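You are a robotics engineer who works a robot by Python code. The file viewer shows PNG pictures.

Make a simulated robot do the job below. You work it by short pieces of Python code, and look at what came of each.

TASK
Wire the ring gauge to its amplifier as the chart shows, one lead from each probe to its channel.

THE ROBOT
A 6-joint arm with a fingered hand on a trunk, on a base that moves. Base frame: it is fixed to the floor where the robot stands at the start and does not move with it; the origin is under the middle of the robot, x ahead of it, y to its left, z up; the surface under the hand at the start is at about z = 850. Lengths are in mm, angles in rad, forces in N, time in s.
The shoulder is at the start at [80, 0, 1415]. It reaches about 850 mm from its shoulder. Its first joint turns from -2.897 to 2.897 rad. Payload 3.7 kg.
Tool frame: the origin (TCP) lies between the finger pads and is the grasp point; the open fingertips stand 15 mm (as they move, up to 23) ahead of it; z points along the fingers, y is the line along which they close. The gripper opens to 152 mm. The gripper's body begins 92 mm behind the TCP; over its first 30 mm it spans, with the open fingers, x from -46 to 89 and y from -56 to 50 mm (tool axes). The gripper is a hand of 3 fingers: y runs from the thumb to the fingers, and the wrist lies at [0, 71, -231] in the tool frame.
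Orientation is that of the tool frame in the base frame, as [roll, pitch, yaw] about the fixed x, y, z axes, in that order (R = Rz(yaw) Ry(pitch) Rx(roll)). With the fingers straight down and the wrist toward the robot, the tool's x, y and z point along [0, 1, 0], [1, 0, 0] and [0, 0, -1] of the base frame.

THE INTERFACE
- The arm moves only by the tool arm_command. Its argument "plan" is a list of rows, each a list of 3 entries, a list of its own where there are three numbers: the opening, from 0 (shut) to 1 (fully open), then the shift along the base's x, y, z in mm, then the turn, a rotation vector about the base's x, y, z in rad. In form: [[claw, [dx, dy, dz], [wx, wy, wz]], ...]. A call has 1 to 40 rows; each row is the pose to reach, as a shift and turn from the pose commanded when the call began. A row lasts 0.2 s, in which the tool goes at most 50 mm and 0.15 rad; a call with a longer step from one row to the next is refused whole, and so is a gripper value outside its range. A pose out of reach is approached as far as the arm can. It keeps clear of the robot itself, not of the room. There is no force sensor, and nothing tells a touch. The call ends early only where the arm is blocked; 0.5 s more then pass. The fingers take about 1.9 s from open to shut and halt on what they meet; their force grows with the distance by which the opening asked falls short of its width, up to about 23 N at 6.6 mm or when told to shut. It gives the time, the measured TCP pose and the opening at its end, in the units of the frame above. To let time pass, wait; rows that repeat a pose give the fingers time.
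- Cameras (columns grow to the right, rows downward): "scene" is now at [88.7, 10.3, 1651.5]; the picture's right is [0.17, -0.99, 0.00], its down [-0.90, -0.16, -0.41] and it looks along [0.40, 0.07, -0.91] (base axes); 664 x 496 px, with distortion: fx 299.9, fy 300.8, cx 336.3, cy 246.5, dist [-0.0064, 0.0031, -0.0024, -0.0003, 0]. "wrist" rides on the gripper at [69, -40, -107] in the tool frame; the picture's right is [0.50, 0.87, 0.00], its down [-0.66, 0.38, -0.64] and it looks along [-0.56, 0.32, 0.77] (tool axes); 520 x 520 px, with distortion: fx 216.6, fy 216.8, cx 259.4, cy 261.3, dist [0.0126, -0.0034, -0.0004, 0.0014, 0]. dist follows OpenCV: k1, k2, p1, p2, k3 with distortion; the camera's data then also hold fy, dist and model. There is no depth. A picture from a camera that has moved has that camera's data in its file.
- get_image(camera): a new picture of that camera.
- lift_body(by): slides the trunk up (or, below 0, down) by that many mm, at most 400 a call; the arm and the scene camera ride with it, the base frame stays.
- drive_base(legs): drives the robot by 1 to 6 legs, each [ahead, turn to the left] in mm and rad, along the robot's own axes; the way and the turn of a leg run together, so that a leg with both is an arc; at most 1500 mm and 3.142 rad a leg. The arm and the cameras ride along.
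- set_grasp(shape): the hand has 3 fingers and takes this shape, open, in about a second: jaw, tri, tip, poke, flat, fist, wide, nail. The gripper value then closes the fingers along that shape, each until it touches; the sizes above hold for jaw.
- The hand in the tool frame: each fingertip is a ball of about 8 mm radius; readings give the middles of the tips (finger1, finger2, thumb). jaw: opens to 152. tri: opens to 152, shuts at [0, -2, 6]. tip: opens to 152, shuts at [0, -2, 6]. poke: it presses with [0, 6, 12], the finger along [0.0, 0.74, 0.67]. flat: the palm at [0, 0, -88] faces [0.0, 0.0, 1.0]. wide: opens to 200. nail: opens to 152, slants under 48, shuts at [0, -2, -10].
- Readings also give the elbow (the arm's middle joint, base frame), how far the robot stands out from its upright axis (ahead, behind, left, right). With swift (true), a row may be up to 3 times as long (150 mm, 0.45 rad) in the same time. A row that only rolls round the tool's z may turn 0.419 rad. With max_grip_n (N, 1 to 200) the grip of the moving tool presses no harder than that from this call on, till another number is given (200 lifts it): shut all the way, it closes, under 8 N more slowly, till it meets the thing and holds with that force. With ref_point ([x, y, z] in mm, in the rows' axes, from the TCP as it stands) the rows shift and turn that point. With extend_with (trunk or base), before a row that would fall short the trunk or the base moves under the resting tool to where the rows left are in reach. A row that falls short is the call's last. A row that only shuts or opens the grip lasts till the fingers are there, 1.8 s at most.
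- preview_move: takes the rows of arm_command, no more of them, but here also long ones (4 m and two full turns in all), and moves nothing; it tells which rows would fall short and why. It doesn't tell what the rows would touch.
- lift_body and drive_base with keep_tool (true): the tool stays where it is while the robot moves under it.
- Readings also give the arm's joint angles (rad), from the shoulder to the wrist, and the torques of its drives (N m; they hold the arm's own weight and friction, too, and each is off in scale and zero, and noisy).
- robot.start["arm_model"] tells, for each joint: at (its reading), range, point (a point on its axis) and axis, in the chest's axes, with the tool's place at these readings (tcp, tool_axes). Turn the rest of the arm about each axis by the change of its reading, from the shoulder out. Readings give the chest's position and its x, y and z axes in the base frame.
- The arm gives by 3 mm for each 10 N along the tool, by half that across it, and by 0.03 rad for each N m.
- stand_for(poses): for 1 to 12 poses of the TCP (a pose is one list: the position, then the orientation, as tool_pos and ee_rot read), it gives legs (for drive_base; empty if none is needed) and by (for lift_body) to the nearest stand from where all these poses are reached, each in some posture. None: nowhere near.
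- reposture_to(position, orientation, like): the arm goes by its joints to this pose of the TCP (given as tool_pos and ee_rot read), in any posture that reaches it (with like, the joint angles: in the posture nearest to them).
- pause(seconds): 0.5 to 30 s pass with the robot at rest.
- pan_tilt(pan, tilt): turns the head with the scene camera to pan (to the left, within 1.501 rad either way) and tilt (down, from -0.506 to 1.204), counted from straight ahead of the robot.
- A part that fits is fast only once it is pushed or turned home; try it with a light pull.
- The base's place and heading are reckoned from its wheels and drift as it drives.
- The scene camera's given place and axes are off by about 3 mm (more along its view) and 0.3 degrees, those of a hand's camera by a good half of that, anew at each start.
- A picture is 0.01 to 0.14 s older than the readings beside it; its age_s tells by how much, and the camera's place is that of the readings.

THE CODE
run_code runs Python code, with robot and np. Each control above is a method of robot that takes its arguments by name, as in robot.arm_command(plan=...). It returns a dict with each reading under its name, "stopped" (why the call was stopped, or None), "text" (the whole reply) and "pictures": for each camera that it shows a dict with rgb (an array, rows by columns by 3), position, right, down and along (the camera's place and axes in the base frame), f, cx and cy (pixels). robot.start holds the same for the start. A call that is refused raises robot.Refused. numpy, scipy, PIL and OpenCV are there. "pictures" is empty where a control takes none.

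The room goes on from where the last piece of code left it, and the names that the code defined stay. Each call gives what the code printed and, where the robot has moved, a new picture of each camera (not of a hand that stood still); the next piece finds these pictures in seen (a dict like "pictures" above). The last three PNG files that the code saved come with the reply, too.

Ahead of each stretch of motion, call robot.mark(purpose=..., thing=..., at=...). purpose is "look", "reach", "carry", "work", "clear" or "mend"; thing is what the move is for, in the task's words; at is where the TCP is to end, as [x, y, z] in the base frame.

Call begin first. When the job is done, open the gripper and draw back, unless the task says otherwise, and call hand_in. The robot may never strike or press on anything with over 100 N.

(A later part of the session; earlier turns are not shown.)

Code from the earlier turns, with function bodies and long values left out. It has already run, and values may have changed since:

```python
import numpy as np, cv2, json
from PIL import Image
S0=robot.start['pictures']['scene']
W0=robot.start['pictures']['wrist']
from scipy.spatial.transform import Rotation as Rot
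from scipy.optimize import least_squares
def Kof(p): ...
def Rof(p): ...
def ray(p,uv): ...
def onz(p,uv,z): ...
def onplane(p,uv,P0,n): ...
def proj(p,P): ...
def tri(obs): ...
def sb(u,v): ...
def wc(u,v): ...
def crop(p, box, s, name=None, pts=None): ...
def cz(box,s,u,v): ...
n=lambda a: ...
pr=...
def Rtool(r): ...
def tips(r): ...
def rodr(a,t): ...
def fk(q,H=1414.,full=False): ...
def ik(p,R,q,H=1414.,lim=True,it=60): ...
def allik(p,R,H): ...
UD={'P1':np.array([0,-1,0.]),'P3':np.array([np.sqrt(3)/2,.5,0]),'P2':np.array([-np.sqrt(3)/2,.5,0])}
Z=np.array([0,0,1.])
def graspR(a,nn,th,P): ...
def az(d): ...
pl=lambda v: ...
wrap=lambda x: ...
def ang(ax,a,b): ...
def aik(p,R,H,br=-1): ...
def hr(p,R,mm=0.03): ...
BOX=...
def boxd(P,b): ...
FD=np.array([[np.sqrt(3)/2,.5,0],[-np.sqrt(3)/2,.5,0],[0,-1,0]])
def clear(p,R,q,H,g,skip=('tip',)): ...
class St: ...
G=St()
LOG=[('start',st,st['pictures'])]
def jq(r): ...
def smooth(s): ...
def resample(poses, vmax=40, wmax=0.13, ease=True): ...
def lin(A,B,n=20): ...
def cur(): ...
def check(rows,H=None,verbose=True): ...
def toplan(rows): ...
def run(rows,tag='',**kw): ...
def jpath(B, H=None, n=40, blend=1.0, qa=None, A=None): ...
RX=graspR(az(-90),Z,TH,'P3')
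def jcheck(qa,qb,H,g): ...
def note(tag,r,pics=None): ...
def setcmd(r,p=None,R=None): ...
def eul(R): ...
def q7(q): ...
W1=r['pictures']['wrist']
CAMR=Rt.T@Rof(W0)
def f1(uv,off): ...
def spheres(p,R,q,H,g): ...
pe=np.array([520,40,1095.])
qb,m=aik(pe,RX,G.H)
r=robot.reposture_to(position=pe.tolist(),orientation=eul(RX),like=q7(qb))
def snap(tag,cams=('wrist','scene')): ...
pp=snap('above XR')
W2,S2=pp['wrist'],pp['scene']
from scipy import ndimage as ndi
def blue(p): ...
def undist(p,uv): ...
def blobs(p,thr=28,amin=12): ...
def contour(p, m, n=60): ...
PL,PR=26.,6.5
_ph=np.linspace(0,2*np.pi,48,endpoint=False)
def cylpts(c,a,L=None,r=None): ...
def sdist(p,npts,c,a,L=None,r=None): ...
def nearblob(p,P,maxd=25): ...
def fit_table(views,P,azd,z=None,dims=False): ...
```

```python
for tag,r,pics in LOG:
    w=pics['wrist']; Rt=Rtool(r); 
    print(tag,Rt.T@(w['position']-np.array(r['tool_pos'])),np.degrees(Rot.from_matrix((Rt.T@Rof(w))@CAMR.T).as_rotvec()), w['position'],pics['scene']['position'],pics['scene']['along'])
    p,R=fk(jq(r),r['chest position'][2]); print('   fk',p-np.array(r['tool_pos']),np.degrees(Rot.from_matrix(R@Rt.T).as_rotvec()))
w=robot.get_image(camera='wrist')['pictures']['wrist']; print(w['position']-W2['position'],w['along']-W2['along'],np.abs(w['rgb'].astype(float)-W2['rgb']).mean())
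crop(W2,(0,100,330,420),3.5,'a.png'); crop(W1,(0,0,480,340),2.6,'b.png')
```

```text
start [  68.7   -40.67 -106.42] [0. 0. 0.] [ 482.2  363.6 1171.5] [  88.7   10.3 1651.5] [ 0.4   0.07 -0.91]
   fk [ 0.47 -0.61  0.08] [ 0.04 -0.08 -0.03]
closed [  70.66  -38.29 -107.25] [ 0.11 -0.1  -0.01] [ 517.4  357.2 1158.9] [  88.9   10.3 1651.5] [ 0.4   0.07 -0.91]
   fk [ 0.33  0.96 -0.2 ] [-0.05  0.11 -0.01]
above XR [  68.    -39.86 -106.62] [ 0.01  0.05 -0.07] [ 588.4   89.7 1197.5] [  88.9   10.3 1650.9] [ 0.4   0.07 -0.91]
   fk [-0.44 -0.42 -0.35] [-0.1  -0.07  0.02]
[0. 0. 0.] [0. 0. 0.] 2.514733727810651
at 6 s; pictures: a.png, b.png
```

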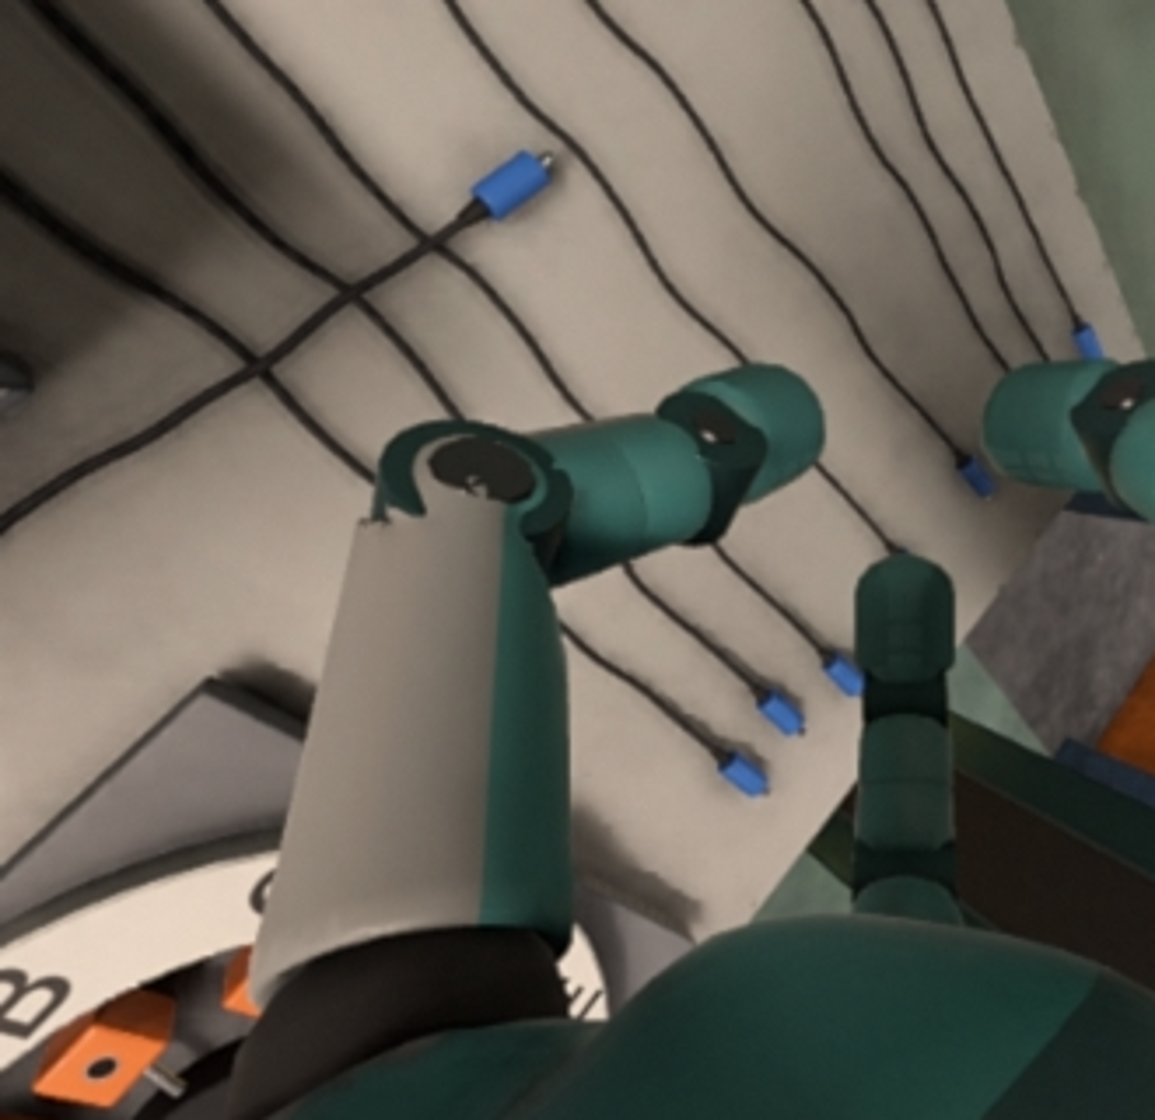

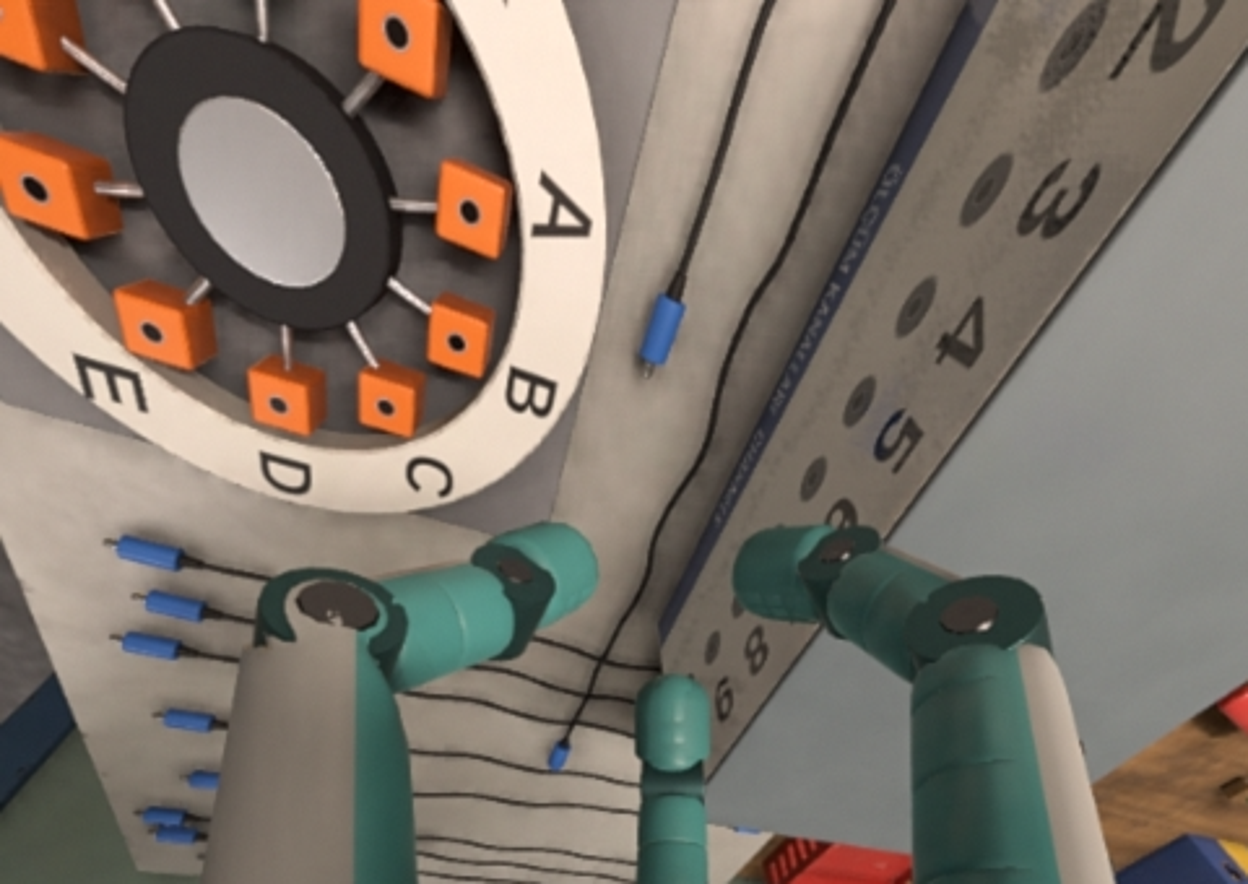

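```python
def lift(by,**kw):
    H0=G.H; r=robot.lift_body(by=by,**kw)
    if not kw.get('keep_tool'): G.p=G.p+np.array([0,0,by])
    G.r=r; G.H=r['chest position'][2]; print('lift',r['stopped'],np.array(r['tool_pos'])-G.p,G.H,jq(r)); return r
U3=UD['P3']
def Mtool(rho): return -U3*rho/2+np.array([0,0,6.3])
def tcp_for(M,R,rho=17): return np.array(M,float)-R@Mtool(rho)
lift(-75)
pg=tcp_for((590,-5,925),RX)
rows=resample(lin(cur(),(pg,RX,0.2))); check(rows)
r=run(rows,'pregrasp'); pp=snap('pre XR'); W3,S3=pp['wrist'],pp['scene']
crop(S3,(170,100,480,310),4,'a.png')
```

```text
lift None [1.  1.1 1.4] 1339.1 [-0.45  0.52  1.77 -0.58 -1.8   2.53]
rows 3 margin 0.33 max dq 0.16 q end [-0.29  0.56  1.35 -0.5  -1.41  2.62] {'amp': (9, 'palm', 2)}
pregrasp t 8.2 pos [588.4  -7.1 936.6] err [-1.6  -0.73  1.11] rot err [-0.02 -0.02  0.03] gap 30.0 H 1339.2 q [-0.29  0.55  1.36 -0.5  -1.41  2.62]
at 8 s; pictures: scene, wrist, a.png
```

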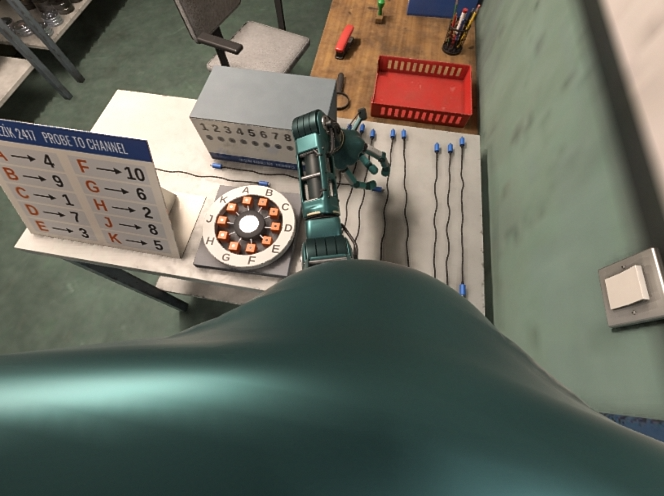

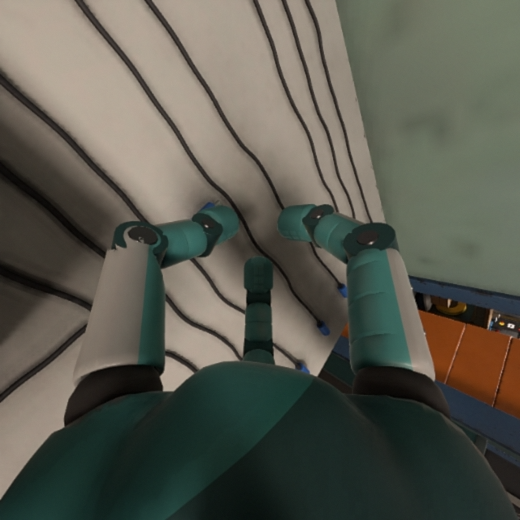

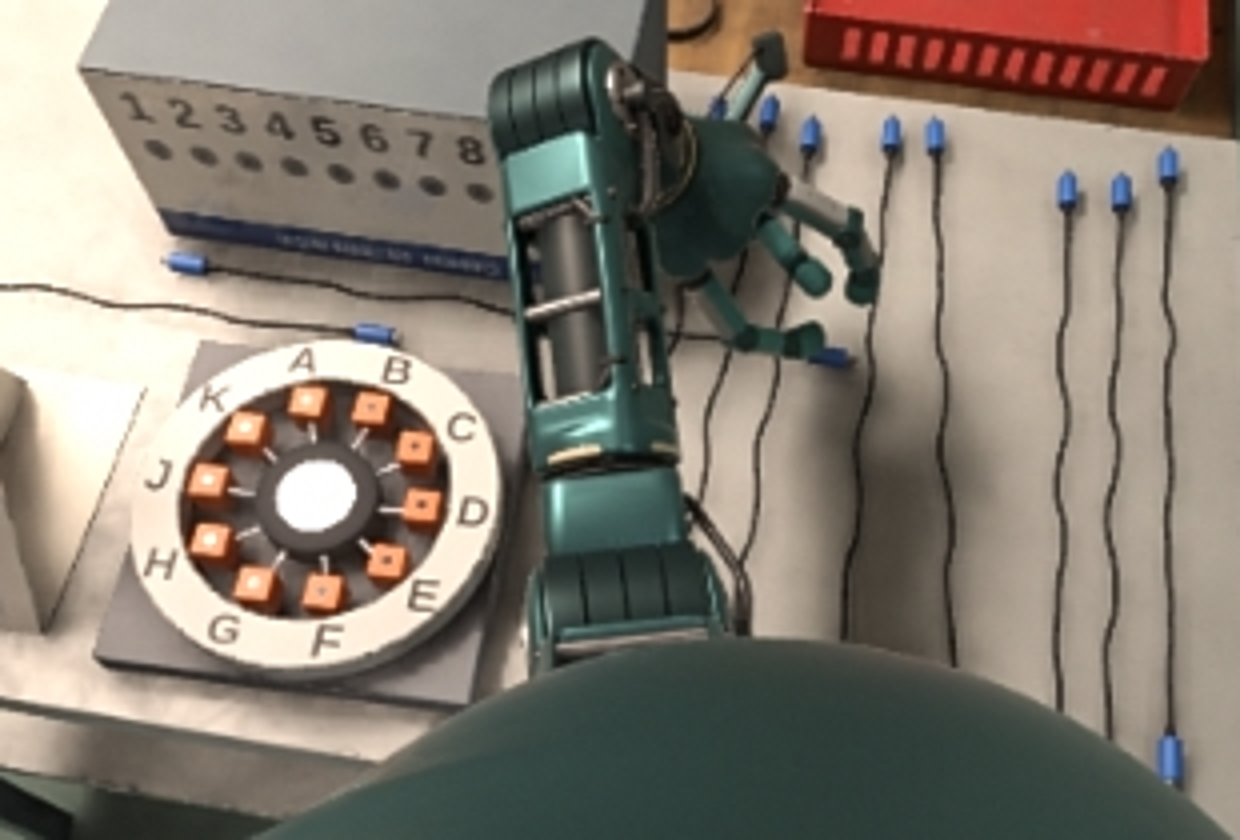

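```python
LET='ABCDEFGHJK'; CHART=dict(A=4,B=9,C=1,D=7,E=3,F=10,G=6,H=2,J=8,K=5)
def disc_refine(p,P,nrm,rad,kind,uv0=None,it=4):
    # centroid of a disc feature, sampled in its own plane
    e1=np.cross(nrm,[0.1,0.9,0.3]);e1/=np.linalg.norm(e1);e2=np.cross(nrm,e1)
    a=p['rgb'].astype(float); ch=(a[...,0]-a[...,2]) if kind=='probe' else a.mean(2)
    C=np.array(P,float) if uv0 is None else onplane(p,uv0,P,nrm)
    g=np.linspace(-rad,rad,41); X,Y=np.meshgrid(g,g); rr=np.hypot(X,Y)
    for k in range(it):
        uv=proj(p,C+np.outer(X.ravel(),e1)+np.outer(Y.ravel(),e2))
        if uv.min()<0 or uv[:,0].max()>a.shape[1]-1 or uv[:,1].max()>a.shape[0]-1: return None,0
        v=ndi.map_coordinates(ch,[uv[:,1],uv[:,0]],order=1).reshape(X.shape)
        rim=(rr>rad*.85)&(rr<=rad); bg=np.median(v[rim]); lo=np.percentile(v[rr<rad*.6],25 if kind!='probe' else 10)
        w=np.clip(((bg-v)/(bg-lo+1e-6)-0.25)/0.5,0,1)*(rr<=rad)
        if w.sum()<1: return None,0
        C=C+e1*(w*X).sum()/w.sum()+e2*(w*Y).sum()/w.sum()
    return proj(p,C),(bg-lo)/(v[rim].std()+2)
def probe_pos(x,i): return np.array([x[0],x[1],x[2]])+x[3]*az(x[4]-36*i)
def chan_pos(x,i): return np.array([x[0],x[1],x[2]])+x[3]*(4.5-i)*az(90+x[4])
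RING=np.array([414,295.5,900,67.5,20.3]); CH=np.array([634,308,945,34,0.])
OBS=[] # (view, kind, index, uv)
VIEWS={'W0':W0,'W1':W1,'W2':W2,'W3':W3,'S0':S0,'S2':S2,'S3':S3}
def addp(v,i,uv0=None):
    uv,q=disc_refine(VIEWS[v],probe_pos(RING,i),Z,7.5,'probe',uv0)
    if uv is not None: OBS.append((v,'p',i,uv))
def addc(v,i,uv0=None):
    uv,q=disc_refine(VIEWS[v],chan_pos(CH,i),-az(CH[4]),12,'chan',uv0)
    if uv is not None: OBS.append((v,'c',i,uv))
for k,v in pr.items(): addp('W0',LET.index(k),cz((70,0),5,*v))
for k,v in dict(A=(469,211),B=(456,342),C=(385,407),D=(279,405),E=(151,331),F=(35,188),K=(396,33)).items(): addp('W1',LET.index(k),cz((0,0),2.6,*v))
addp('W2',1,cz((0,100),3.5,102,1068))
for k,v in dict(A=(307,400),B=(372,407),C=(415,446),D=(421,504),E=(387,560),F=(322,591),G=(254,583),H=(209,539),J=(208,480),K=(245,427)).items(): addp('S3',LET.index(k),cz((170,100),4,*v))
for i,v in enumerate([(158,150),(204,155),(249,161),(295,167),(341,174),(387,180),(433,186),(480,193)]): addc('S3',i,cz((170,100),4,*v))
for i,v in enumerate([(198,224),(239,230),(281,235),(323,241)]): addc('S2',i,cz((170,100),4,*v))
for i,v in {0:(1140,160),1:(1045,262),4:(847,482),5:(799,534),6:(759,579),7:(723,619),8:(691,655),9:(663,687)}.items(): addc('W0',i,wc(*v))
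for i,v in {1:(1073,45),2:(987,190),3:(915,306),4:(858,401),5:(813,479),8:(712,648)}.items(): addc('W1',i,cz((0,0),2.6,*v))
addc('S0',9,sb(502,316))
PLG={'XR':([600,-19,-90],['W0','W1','W2','S0','S2']),'Y':([561,303,-90],['W0','W1','S3']),'XL':([597,454,90],['W0','S2','S3']),
 'n1':([337,94,180],['W1','W2']),'n2':([344,58,180],['W1','W2']),'n3':([327,19,180],['W1']),'n8':([345,-256,180],['S3'])}
POBS=[]
for k,(x,vs) in PLG.items():
    for v in vs:
        b=nearblob(VIEWS[v],(x[0],x[1],857),8)
        if b is None: print('miss',k,v); continue
        c,oc,_=contour(VIEWS[v],b['mask']); POBS.append((v,k,undist(VIEWS[v],c)))
def adj(p,m,d=None):
    # m: mount error in the camera's own axes (mm, deg); d: this picture's own pose error
    R=Rof(p); pos=p['position']+R@m[:3]; R=R@Rot.from_rotvec(np.radians(m[3:6])).as_matrix()
    if d is not None: pos=pos+d[:3]; R=Rot.from_rotvec(np.radians(d[3:6])).as_matrix()@R
    o=dict(p); o.update(position=pos,right=R[:,0],down=R[:,1],along=R[:,2]); return o
def bundle(sp=0.4,sr=0.04,verbose=True):
    vn=sorted({o[0] for o in OBS}|{o[0] for o in POBS}); pn=sorted({o[1] for o in POBS})
    x0=np.r_[np.zeros(12),RING,CH,850,26,6.5,0,np.zeros(6*len(vn)),np.concatenate([PLG[k][0] for k in pn])]
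    def unpack(x):
        V={v:adj(VIEWS[v],x[:6] if v[0]=='W' else x[6:12],x[26+6*i:32+6*i]) for i,v in enumerate(vn)}
        return V,dict(zip(pn,x[26+6*len(vn):].reshape(-1,3)))
    def f(x,det=False):
        V,Pp=unpack(x); res=[]
        for v in vn:
            oo=[o for o in OBS if o[0]==v]
            if oo:
                P=[probe_pos(x[12:17],o[2]) if o[1]=='p' else chan_pos(x[17:22],o[2]) for o in oo]
                e=np.atleast_2d(proj(V[v],P))-np.array([o[3] for o in oo]); res.append(e.ravel()/0.2)
                if det: print(v,'rms',np.sqrt((e**2).mean()).round(2),[(o[1],o[2],ee.round(1).tolist()) for o,ee in zip(oo,e) if np.abs(ee).max()>0.5])
        for v,k,n in POBS:
            e=sdist(V[v],n,np.array([Pp[k][0],Pp[k][1],x[22]+x[24]]),az(Pp[k][2]),x[23],x[24])-x[25]; res.append(e/0.2*np.sqrt(5/len(e)))
            if det: print(v,k,'rms',np.sqrt((e**2).mean()).round(2),end='; ')
        res+=[x[:3]/1.2,x[3:6]/0.15,x[6:9]/2.5,x[9:12]/0.25,(x[26:26+6*len(vn)].reshape(-1,6)/np.array([sp]*3+[sr]*3)).ravel(),[x[25]/0.3]]
        return np.concatenate(res)
    s=least_squares(f,x0,loss='soft_l1',f_scale=2.0,max_nfev=30); x=s.x
    sd=np.sqrt(np.diag(np.linalg.pinv(s.jac.T@s.jac)))
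    if verbose:
        f(x,True); print('\ncost',s.cost,'\nwrist',x[:6],sd[:6],'\nscene',x[6:12],sd[6:12],'\nring',x[12:17],sd[12:17],'\nchan',x[17:22],sd[17:22],'\ntable,L,r,bias',x[22:26],sd[22:26]); print(unpack(x)[1]); print(dict(zip(vn,x[26:26+6*len(vn)].reshape(-1,6))))
    return x,unpack(x)
xb,(VB,PB)=bundle()
```

```text
S0 rms 0.08 []
S2 rms 0.1 []
S3 rms 0.1 []
W0 rms 0.08 []
W1 rms 0.07 []
W2 rms 0.05 []
W0 XR rms 0.56; W1 XR rms 0.73; W2 XR rms 0.28; S0 XR rms 0.23; S2 XR rms 0.21; W0 Y rms 0.36; W1 Y rms 0.45; S3 Y rms 0.17; W0 XL rms 0.21; S2 XL rms 0.3; S3 XL rms 0.36; W1 n1 rms 0.3; W2 n1 rms 0.45; W1 n2 rms 0.21; W2 n2 rms 0.37; W1 n3 rms 0.22; S3 n8 rms 0.22; 
cost 137.99630499952235 
wrist [ 0.29 -0.24 -1.61 -0.13  0.09 -0.13] [0.64 0.86 1.26 0.07 0.07 0.12] 
scene [ 1.55  1.55  3.96 -0.23  0.06 -0.04] [1.73 1.86 2.64 0.11 0.1  0.12] 
ring [412.87 293.61 892.43  70.19  20.45] [0.65 0.69 1.87 0.3  0.12] 
chan [627.41 309.19 940.12  32.23   0.32] [0.86 0.8  1.83 0.15 0.13] 
table,L,r,bias [848.31  23.57   6.54  -0.28] [2.15 0.21 0.11 0.06]
{'XL': array([599.04, 456.53,  89.77]), 'XR': array([600.07, -19.96, -90.03]), 'Y': array([562.11, 303.68, -88.94]), 'n1': array([333.81,  91.94, 180.88]), 'n2': array([340.98,  55.33, 179.73]), 'n3': array([323.33,  15.58, 181.08]), 'n8': array([ 341.83, -263.23,  181.6 ])}
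{'S0': array([-0.01, -0.03, -0.04, -0.01,  0.  , -0.  ]), 'S2': array([-0.02,  0.03,  0.03,  0.01, -0.  ,  0.  ]), 'S3': array([ 0.02, -0.03, -0.08, -0.  ,  0.  , -0.  ]), 'W0': array([ 0.91,  0.08,  0.85, -0.  , -0.03,  0.02]), 'W1': array([-0.88,  0.13, -0.35, -0.01,  0.07,  0.02]), 'W2': array([-0.01, -0.17, -0.18, -0.01, -0.  , -0.03])}
at 8 s; pictures: none, as the robot has not moved
```

```python
RING=xb[12:17].copy(); CH=xb[17:22].copy(); TZ=849.5; MW=xb[:6].copy(); MS=xb[6:12].copy()
def overlay(p,c,a,half=28,s=10,L=None,r=None,pts=None,extra=None):
    uv=proj(p,c); box=(int(uv[0]-half),int(uv[1]-half),int(uv[0]+half),int(uv[1]+half))
    im=crop(p,box,s); T=lambda q:np.round((np.atleast_2d(q)-box[:2]+.5)*s-.5).astype(np.int32)
    q=T(proj(p,cylpts(c,a,L,r))); cv2.polylines(im,[cv2.convexHull(q)],True,(255,255,0),1)
    L=PL if L is None else L
    q=T(proj(p,cylpts(c+a*(L/2+PIN/2),a,PIN,2.2))); cv2.polylines(im,[cv2.convexHull(q)],True,(255,0,255),1)
    if pts is not None:
        for t in T(pts): cv2.circle(im,tuple(int(z) for z in t),2,(255,0,0),-1)
    if extra is not None:
        for t in T(proj(p,extra)): cv2.circle(im,tuple(int(z) for z in t),2,(0,255,0),-1)
    return im
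PIN=9.
ims=[]
for v,k in [('W0','XL'),('W0','Y'),('W1','Y'),('W2','XR'),('W1','n1'),('W2','n1')]:
    c=np.array([*PB[k][:2],xb[22]+6.5]); b=nearblob(VIEWS[v],c); cc,_,_=contour(VIEWS[v],b['mask'])
    ims.append(overlay(VB[v],c,az(PB[k][2]),L=24,pts=cc,s=9))
Image.fromarray(np.vstack([np.hstack(ims[:3]),np.hstack(ims[3:])])).save('a.png')
```

```text
at 8 s; pictures: a.png
```

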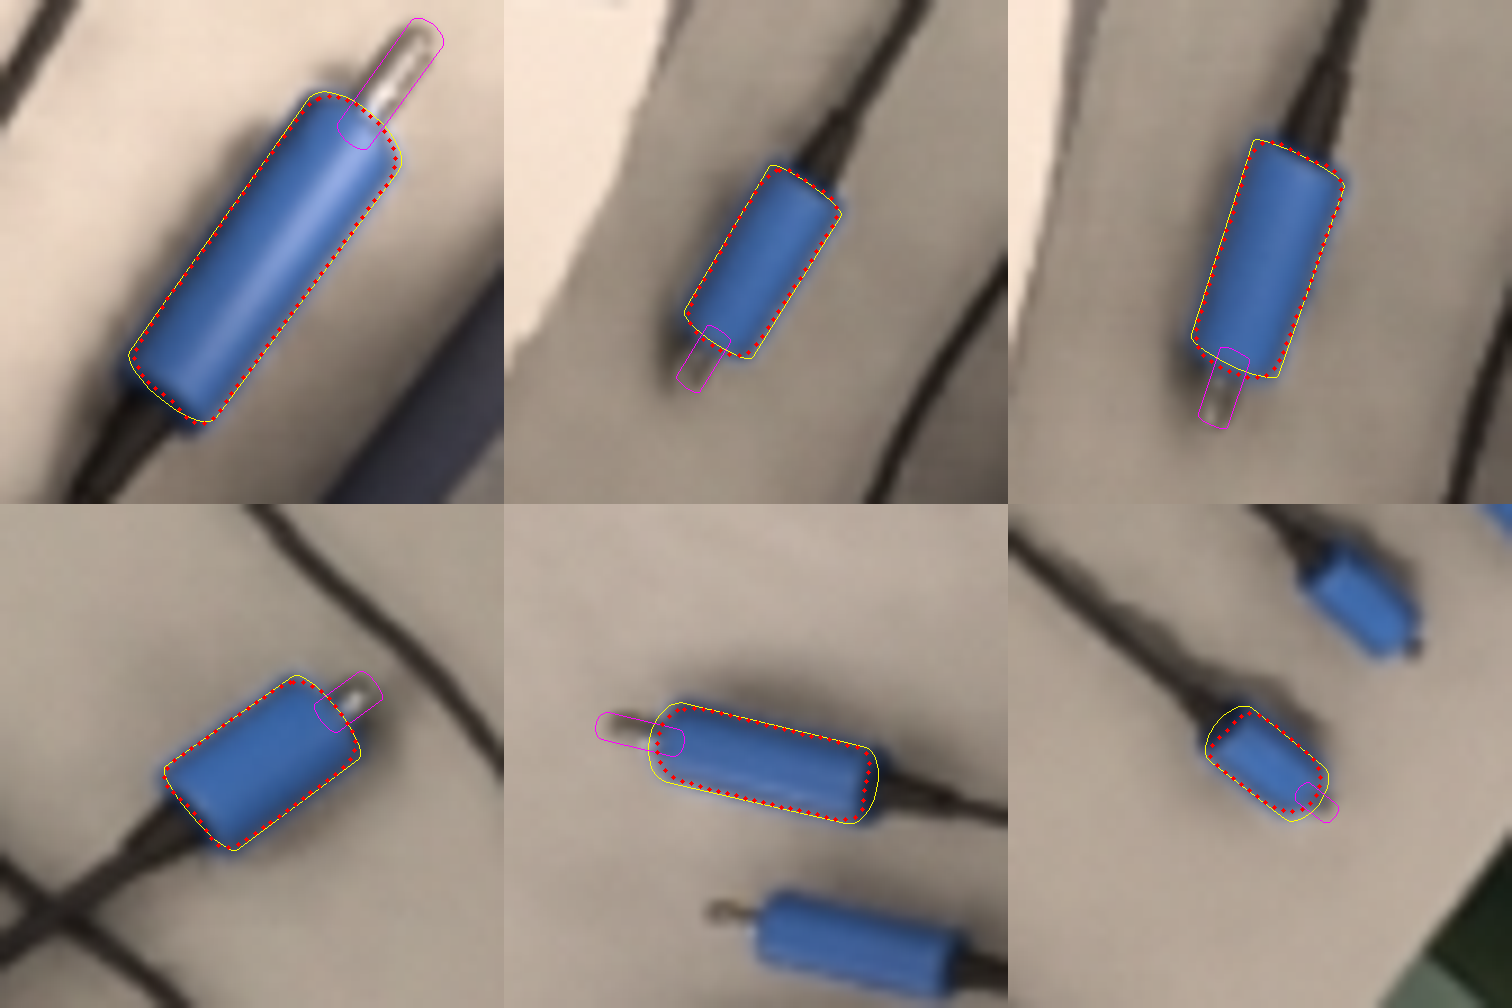

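```python
PL=24.5; PIN=8.5
BOX['amp']=((626,132,840),(850,486,1005)); BOX['table']=((255,-330,700),(900,920,849.5)); BOX['gauge']=((295,175,840),(535,415,893))
pg=tcp_for((600.1,-12.7,872),RX)
rows=resample(lin(cur(),(pg,RX,0.18)),vmax=22); check(rows)
r=run(rows,'hover'); print(r['fingertips']); pp=snap('hover XR'); W4,S4=pp['wrist'],pp['scene']
c=np.array([*PB['XR'][:2],856]); w=adj(W4,MW)
Image.fromarray(overlay(w,c,az(-90),half=70,s=7,extra=tips(r))).save('a.png')
```

```text
rows 3 margin 0.30 max dq 0.08 q end [-0.27  0.56  1.13 -0.52 -1.22  2.7 ] {'amp': (7, 'flange', 2), 'table': (16, 'knuck', 2)}
hover t 9.3 pos [601.2 -14.  883.7] err [1.1  0.07 1.21] rot err [-0.02 -0.02  0.03] gap 29.1 H 1339.2 q [-0.27  0.56  1.13 -0.52 -1.22  2.71]
[[18.6, 11.0, 6.1], [-19.2, 10.5, 5.8], [0.1, -22.2, 6.0]]
at 9 s; pictures: scene, wrist, a.png
```

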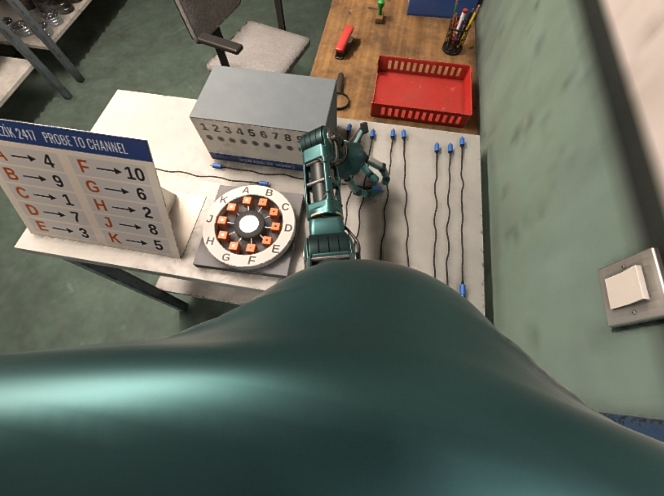

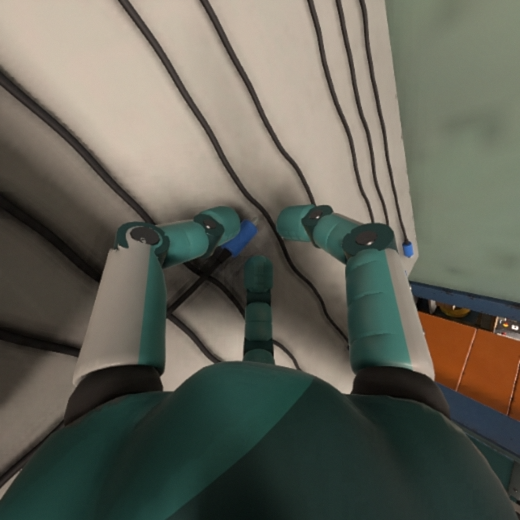

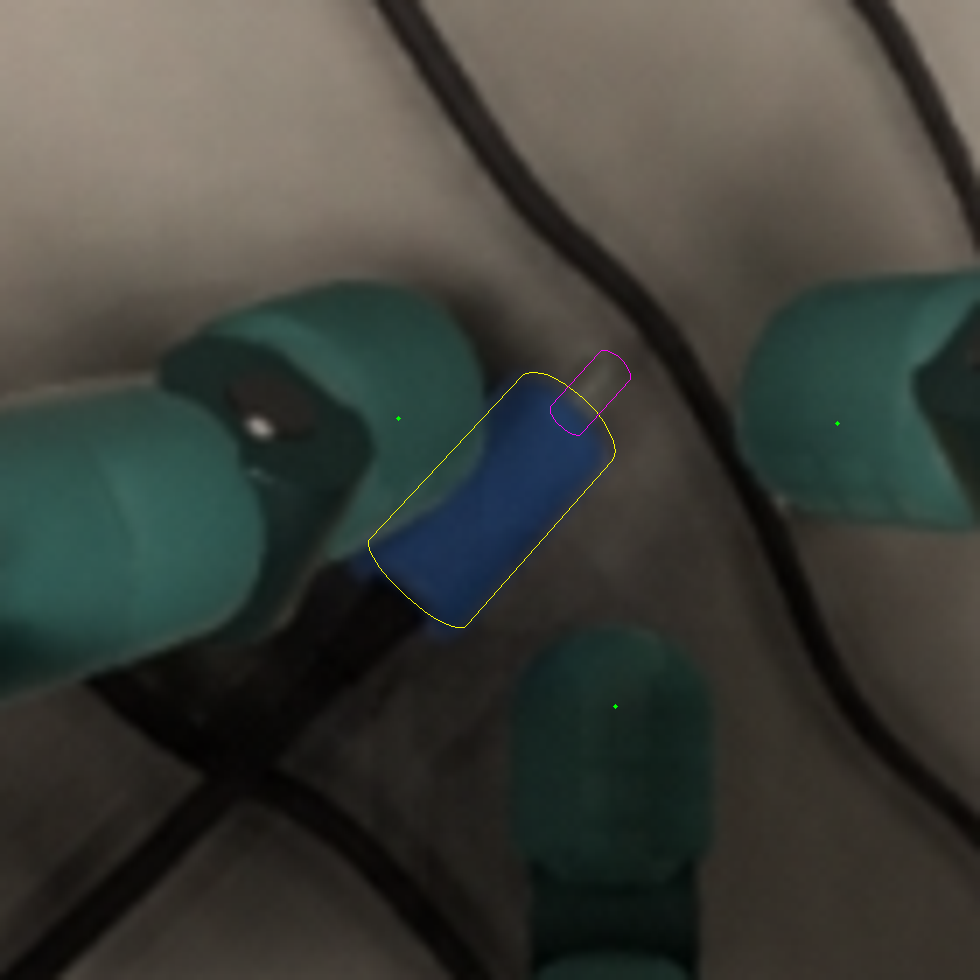

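```python
def avgpic(cam='wrist',n=4):
    ps=[robot.get_image(camera=cam)['pictures'][cam] for i in range(n)]
    p=dict(ps[-1]); p['rgb']=np.round(np.mean([q['rgb'].astype(float) for q in ps],0)).astype(np.uint8); return p
def bright(im,gm=0.6): return (255*(im/255.)**gm).astype(np.uint8)
W4=avgpic(n=6)
Image.fromarray(bright(crop(W4,(190,195,300,295),10),0.5)).save('a.png')
print(robot.pause.__doc__)
```

```text
None
at 9 s; pictures: a.png
```

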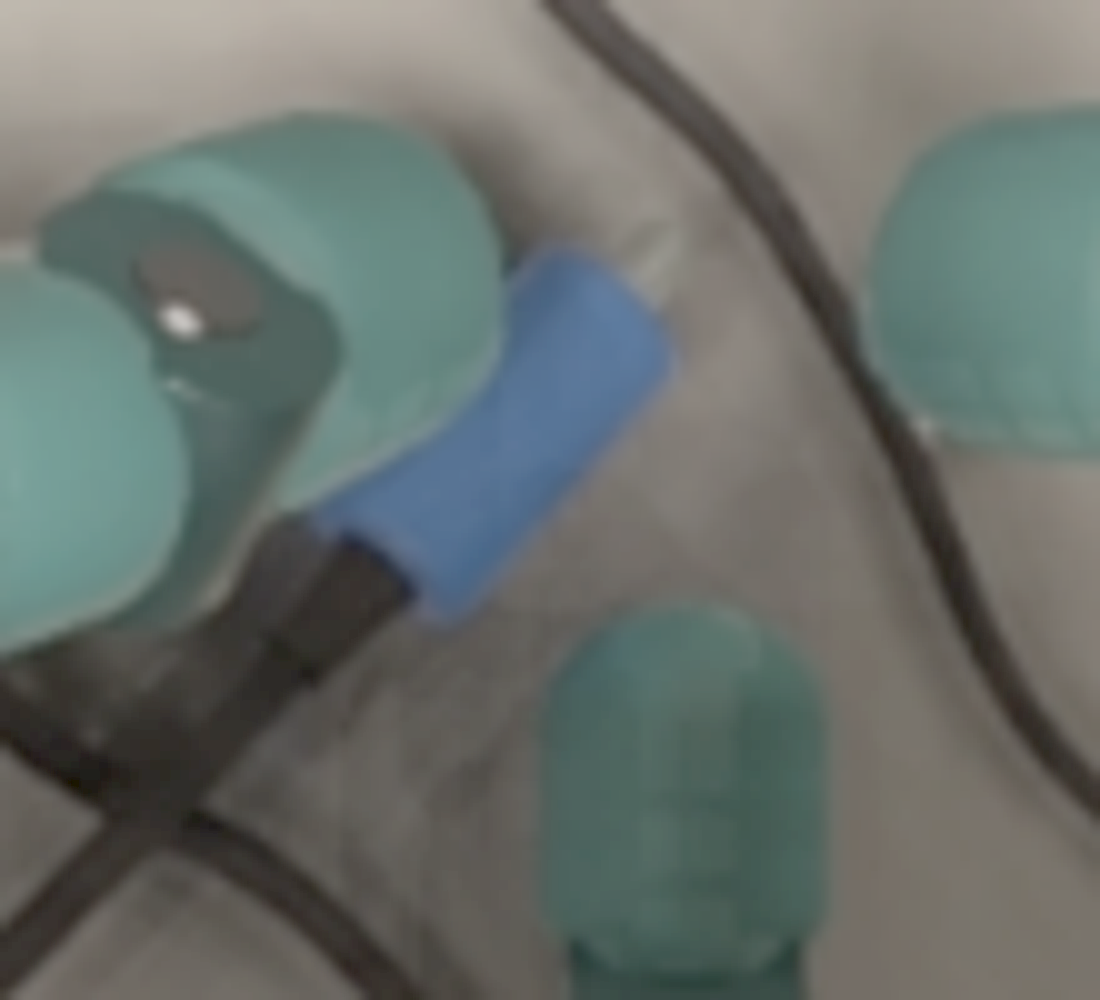

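```python
def samp(img,xy): return np.stack([ndi.map_coordinates(img[...,c],[xy[...,1],xy[...,0]],order=1,mode='nearest') for c in range(3)],-1)
def isblue(c): return (c[...,2]-0.75*c[...,1]-0.25*c[...,0])/(c.sum(-1)/3+12)
def isteal(c): return (c[...,1]-c[...,0])/(c.sum(-1)/3+8)
def outline(p,m=None,P=None,f2uv=None):
    img=p['rgb'].astype(float); bn=isblue(ndi.gaussian_filter(img,(0.5,0.5,0)))
    lab,n=ndi.label(bn>0.2); uv=proj(p,P); best=None
    for i in range(1,n+1):
        v,u=np.nonzero(lab==i)
        if len(u)<25: continue
        d=np.hypot(u-uv[0],v-uv[1]).min()+0.3*np.hypot(u.mean()-uv[0],v.mean()-uv[1])
        if best is None or d<best[0]: best=(d,i)
    if best is None or best[0]>30: return None
    m=lab==best[1]; S=4
    v,u=np.nonzero(m); u0,u1,v0,v1=max(u.min()-6,0),u.max()+7,max(v.min()-6,0),v.max()+7
    big=cv2.resize(ndi.gaussian_filter(m.astype(float),0.9)[v0:v1,u0:u1],None,fx=S,fy=S,interpolation=cv2.INTER_CUBIC)
    cs,_=cv2.findContours((big>0.5).astype(np.uint8),cv2.RETR_EXTERNAL,cv2.CHAIN_APPROX_NONE)
    c=max(cs,key=len)[:,0,:].astype(float); c=(c+.5)/S-.5+[u0,v0]
    c=ndi.gaussian_filter1d(c,3,axis=0,mode='wrap'); t=np.roll(c,-3,0)-np.roll(c,3,0); t/=np.linalg.norm(t,axis=1)[:,None]+1e-9
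    nr=np.c_[t[:,1],-t[:,0]]
    if ((c-c.mean(0))*nr).sum()<0: nr=-nr
    c,nr=c[::3],nr[::3]; s=np.linspace(-2.75,2.75,23); pts=[];kind=[]
    for a,d in zip(c,nr):
        col=samp(img,a+s[:,None]*d); ci=col[:3].mean(0); co=col[-3:].mean(0)
        if isblue(ci)<0.25 or isblue(co)>0.2: continue
        # coverage from the colour component that the outside lacks
        w=ci-co*(ci@co)/(co@co+1e-6); al=(col-co)@w/((ci-co)@w)
        k=[j for j in range(22) if al[j]>=.5>al[j+1]]
        if not k: continue
        j=k[-1]; x=s[j]+(al[j]-.5)/(al[j]-al[j+1])*(s[1]-s[0]); q=a+x*d
        kd=0
        if isteal(co)>0.16: kd=0 if (f2uv is not None and abs(q[0]-f2uv[0])<19 and q[1]>f2uv[1]-20 and d[1]>0.2) else 1
        elif co.mean()<0.33*ci.mean(): kd=2
        pts.append(q);kind.append(kd)
    return np.array(pts),np.array(kind)
def resid(p,n,kind,c,a,L=None,r=None):
    e=sdist(p,n,c,a,L,r); return np.where(kind==0,e,np.maximum(e,0))
def fit_lying(ps,P,azd,z=None,dims=False,show=None):
    D=[]
    for p in ps:
        o=outline(p,P=P)
        if o is not None: D.append((p,undist(p,o[0]),o[1],o[0]))
    z0=TZ+6.5
    def f(x):
        c=np.array([x[0],x[1],x[3]]); L,r=(x[4],x[5]) if dims else (None,None)
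        return np.r_[np.concatenate([resid(p,n,k,c,az(x[2]),L,r) for p,n,k,_ in D]),(x[3]-(z0 if z is None else z))*(30 if z!='free' else 0) if z!='free' else 0]
    s=least_squares(f,[P[0],P[1],azd,z0,PL,PR],loss='soft_l1',f_scale=0.25); x=s.x
    if show:
        ims=[bright(overlay(p,x[[0,1,3]],az(x[2]),half=35,s=8,L=x[4],r=x[5],pts=u[k==0])) for p,n,k,u in D]; Image.fromarray(np.hstack(ims)).save(show)
    return x,np.sqrt(np.mean(s.fun**2))
w=adj(W4,MW)
print(fit_lying([w],(600,-20,856),-90,dims=True,show='a.png'))
print(fit_lying([VB['W0']],(599,456,856),90,dims=True,show='b.png'),fit_lying([VB['W1']],(562,303,856),-90,dims=True),fit_lying([VB['W2']],(600,-20,856),-90,dims=True))
print(fit_lying([w,VB['W2'],VB['W1']],(600,-20,856),-90,dims=True,z='free'))
```

```text
(array([600.5 , -18.45, -89.31, 856.  ,  24.76,   6.6 ]), np.float64(0.2498142747603101))
(array([598.59, 455.91,  89.59, 856.  ,  23.96,   6.32]), np.float64(0.1789154329677067)) (array([561.95, 303.69, -89.56, 856.  ,  24.87,   6.27]), np.float64(0.15484571906798103)) (array([600.09, -19.48, -90.2 , 856.  ,  24.  ,   6.3 ]), np.float64(0.16049496665037094))
(array([600.07, -18.98, -89.12, 855.57,  24.55,   6.41]), np.float64(0.4628641491838174))
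at 9 s; pictures: a.png, b.png
```

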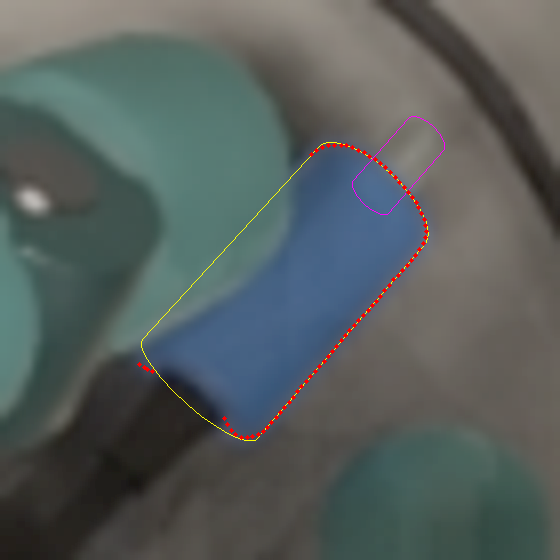

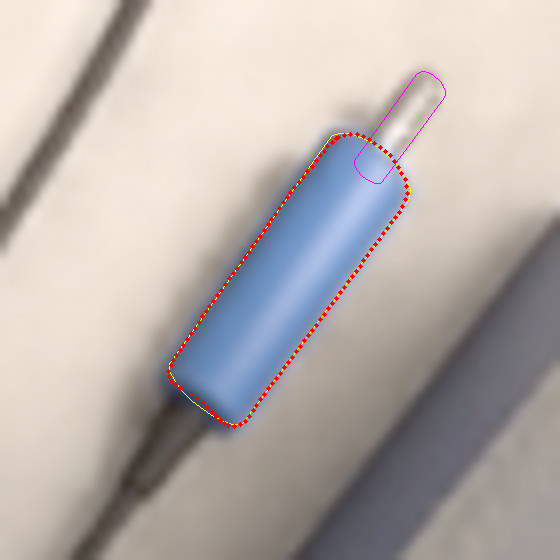

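```python
PL=25.; PR=6.45; PIN=9.
CAMP=np.array([69.28,-40,-107.]); 
_r=np.array([.5,np.sqrt(3)/2,0]); _a=np.array([-np.sqrt(3)/2*np.sin(np.radians(40)),.5*np.sin(np.radians(40)),np.cos(np.radians(40))])
print(CAMR.T,np.array([_r,np.cross(_a,_r),_a]))
CAMR=np.array([_r,np.cross(_a,_r),_a]).T
def implied(w):
    R=Rof(w)@CAMR.T; return w['position']-R@CAMP,R
for tag,r,pics in LOG:
    p,R=implied(pics['wrist']); print(tag,p-np.array(r['tool_pos']),np.degrees(Rot.from_matrix(R@Rtool(r).T).as_rotvec()))
pi_,Ri=implied(W4); print(pi_-G.p)
off=pi_-G.p
pg=tcp_for((600.4,-10.5,859),RX)-off*[1,1,0.5]
r=run(lin(cur(),(pg,RX,0.18),2)[1:],'down'); print(r['fingertips'],r['joint torques']); pp=snap('down XR',('wrist',))
Image.fromarray(bright(crop(pp['wrist'],(190,185,320,295),8),0.5)).save('a.png')
```

```text
[[ 0.5   0.87 -0.  ]
 [-0.66  0.38 -0.64]
 [-0.56  0.32  0.77]] [[ 0.5   0.87  0.  ]
 [-0.66  0.38 -0.64]
 [-0.56  0.32  0.77]]
start [-0.54 -0.64 -0.49] [-0.02 -0.09 -0.03]
closed [1.72 0.95 0.54] [-0.11  0.04 -0.04]
above XR [-0.88  0.34 -0.88] [-0.06  0.06 -0.01]
pre XR [-1.04  1.37 -1.74] [-0.    0.06 -0.02]
hover XR [-1.7   1.12 -0.82] [-0.05  0.04 -0.12]
[-0.6   1.19  0.39]
down t 10.2 pos [602.1 -11.3 871.8] err [1.1  1.76 2.5 ] rot err [-0.14 -0.41  0.03] gap 29.0 H 1340.2 q [-0.27  0.57  1.07 -0.54 -1.17  2.74]
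[[18.6, 11.0, 6.1], [-19.2, 10.5, 5.8], [-0.1, -21.1, 5.3]] [0.13, 10.3, 1.8, 3.11, 0.28, 0.17, 0.33]
at 10 s; pictures: scene, wrist, a.png
```

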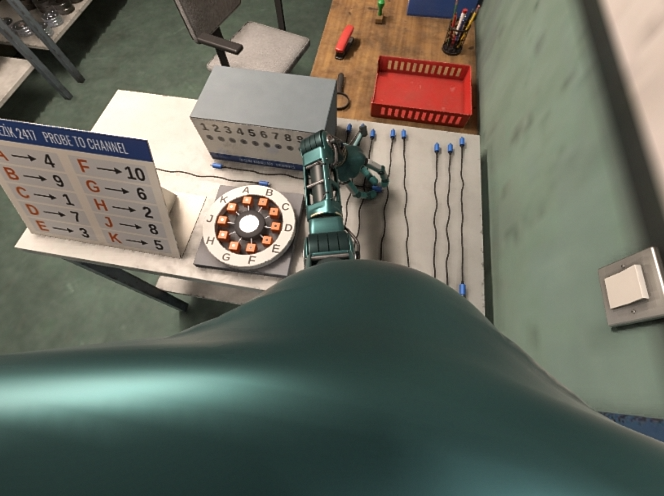

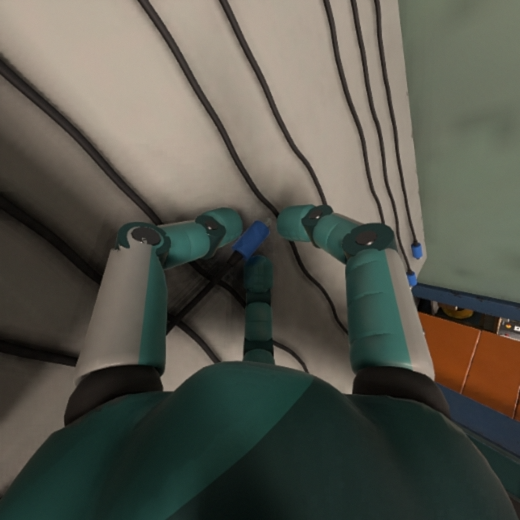

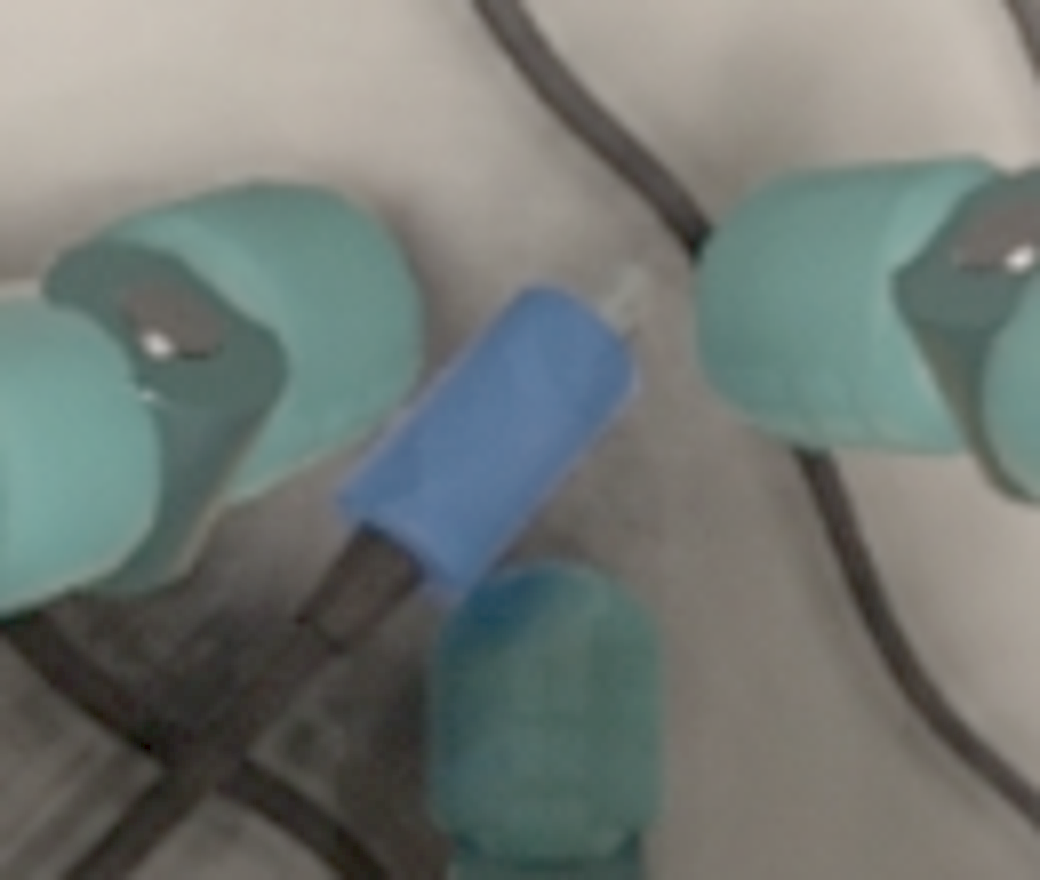

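```python
def toolcam(w):
    o=dict(w); o.update(position=CAMP.copy(),right=CAMR[:,0],down=CAMR[:,1],along=CAMR[:,2]); return adj(o,MW)
L3=np.cross(Z,U3)   # lateral axis (toward finger2)
def ulz(P): return np.array(P)@np.array([U3,L3,Z]).T
W5=avgpic(); w=adj(W5,MW); x,e=fit_lying([w],(600,-19,856),-90); print(x,e)
pi_,Ri=implied(W5); print(pi_-G.p)
ct=Ri.T@(x[[0,1,3]]-pi_); print('plug centre u,l,z',ulz(ct),'axis',ulz(Ri.T@az(x[2])),'tips',ulz(G.r['fingertips']))
print('tips world',pi_+np.array(G.r['fingertips'])@Ri.T)
r=run([(G.p,G.R,0.0)],'close',max_grip_n=12); print(r['fingertips'],ulz(r['fingertips']),r['joint torques'])
W6=avgpic(); Image.fromarray(bright(crop(W6,(190,185,320,295),8),0.5)).save('a.png')
```

```text
[601.24 -20.11 -87.61 856.    25.     6.45] 2.8311537865637275
[ 0.89 -0.24  2.22]
plug centre u,l,z [-6.5   0.74 15.64] axis [ 0.69 -0.04  0.72] tips [[ 21.61   0.23   6.1 ]
 [-11.38  18.69   5.8 ]
 [-10.64 -18.22   5.3 ]]
tips world [[601.58 -32.65 882.91]
 [583.27  -9.62 859.18]
 [620.18  -9.8  860.28]]
close t 10.9 pos [601.2 -12.9 869.6] err [0.2  0.16 0.3 ] rot err [-0.15 -0.13 -0.15] gap 15.2 H 1339.9 q [-0.27  0.57  1.07 -0.53 -1.17  2.74]
[[14.4, 7.6, 5.7], [-15.4, 9.3, 6.1], [-0.3, -15.6, 6.2]] [[ 16.27  -0.62   5.7 ]
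 [ -8.69  15.75   6.1 ]
 [ -8.06 -13.36   6.2 ]] [0.03, 10.89, 1.92, 3.46, -0.29, 0.3, 0.08]
at 11 s; pictures: scene, wrist, a.png
```

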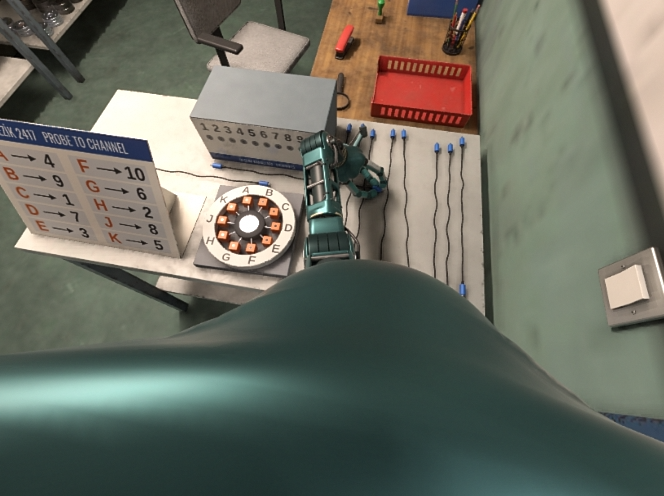

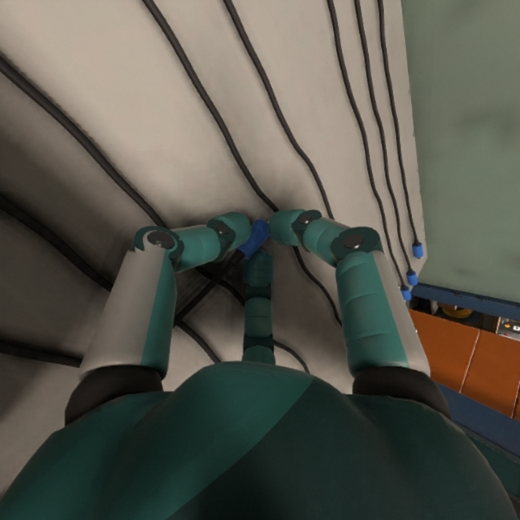

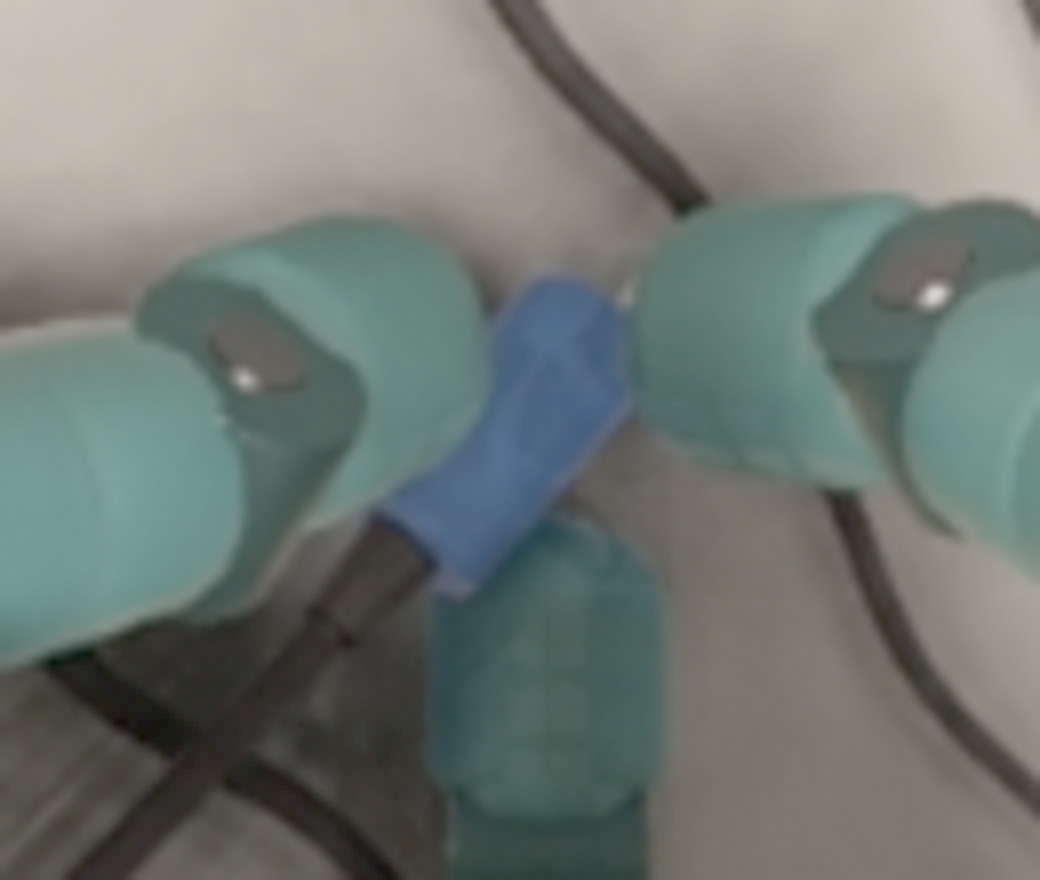

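```python
robot.mark(purpose='carry',thing='lead for probe B, right plug to channel 9',at=[600,196,945])
p0=G.p.copy()
rows=[(p0+np.array(d),G.R,0.0) for d in [(0,0,5),(-1,-2,14),(-5,-8,30),(-12,-16,50)]]
r=run(rows,'lift'); print(ulz(r['fingertips']),r['joint torques'])
W7=avgpic(); Image.fromarray(bright(crop(W7,(190,185,320,295),8),0.6)).save('a.png')
S7=avgpic('scene'); crop(S7,(330,130,420,230),10,'b.png')
```

```text
lift t 12.3 pos [590.3 -30.1 918.8] err [ 1.3  -1.04 -0.5 ] rot err [-0.02 -0.02  0.03] gap 0.0 H 1339.9 q [-0.24  0.52  1.34 -0.48 -1.35  2.6 ]
[[ 6.33  0.16  5.5 ]
 [-5.82 10.52  6.4 ]
 [-5.75 -9.15  6.9 ]] [0.58, 11.86, 1.92, 4.27, -0.65, 0.51, 0.04]
at 12 s; pictures: scene, wrist, a.png, b.png
```

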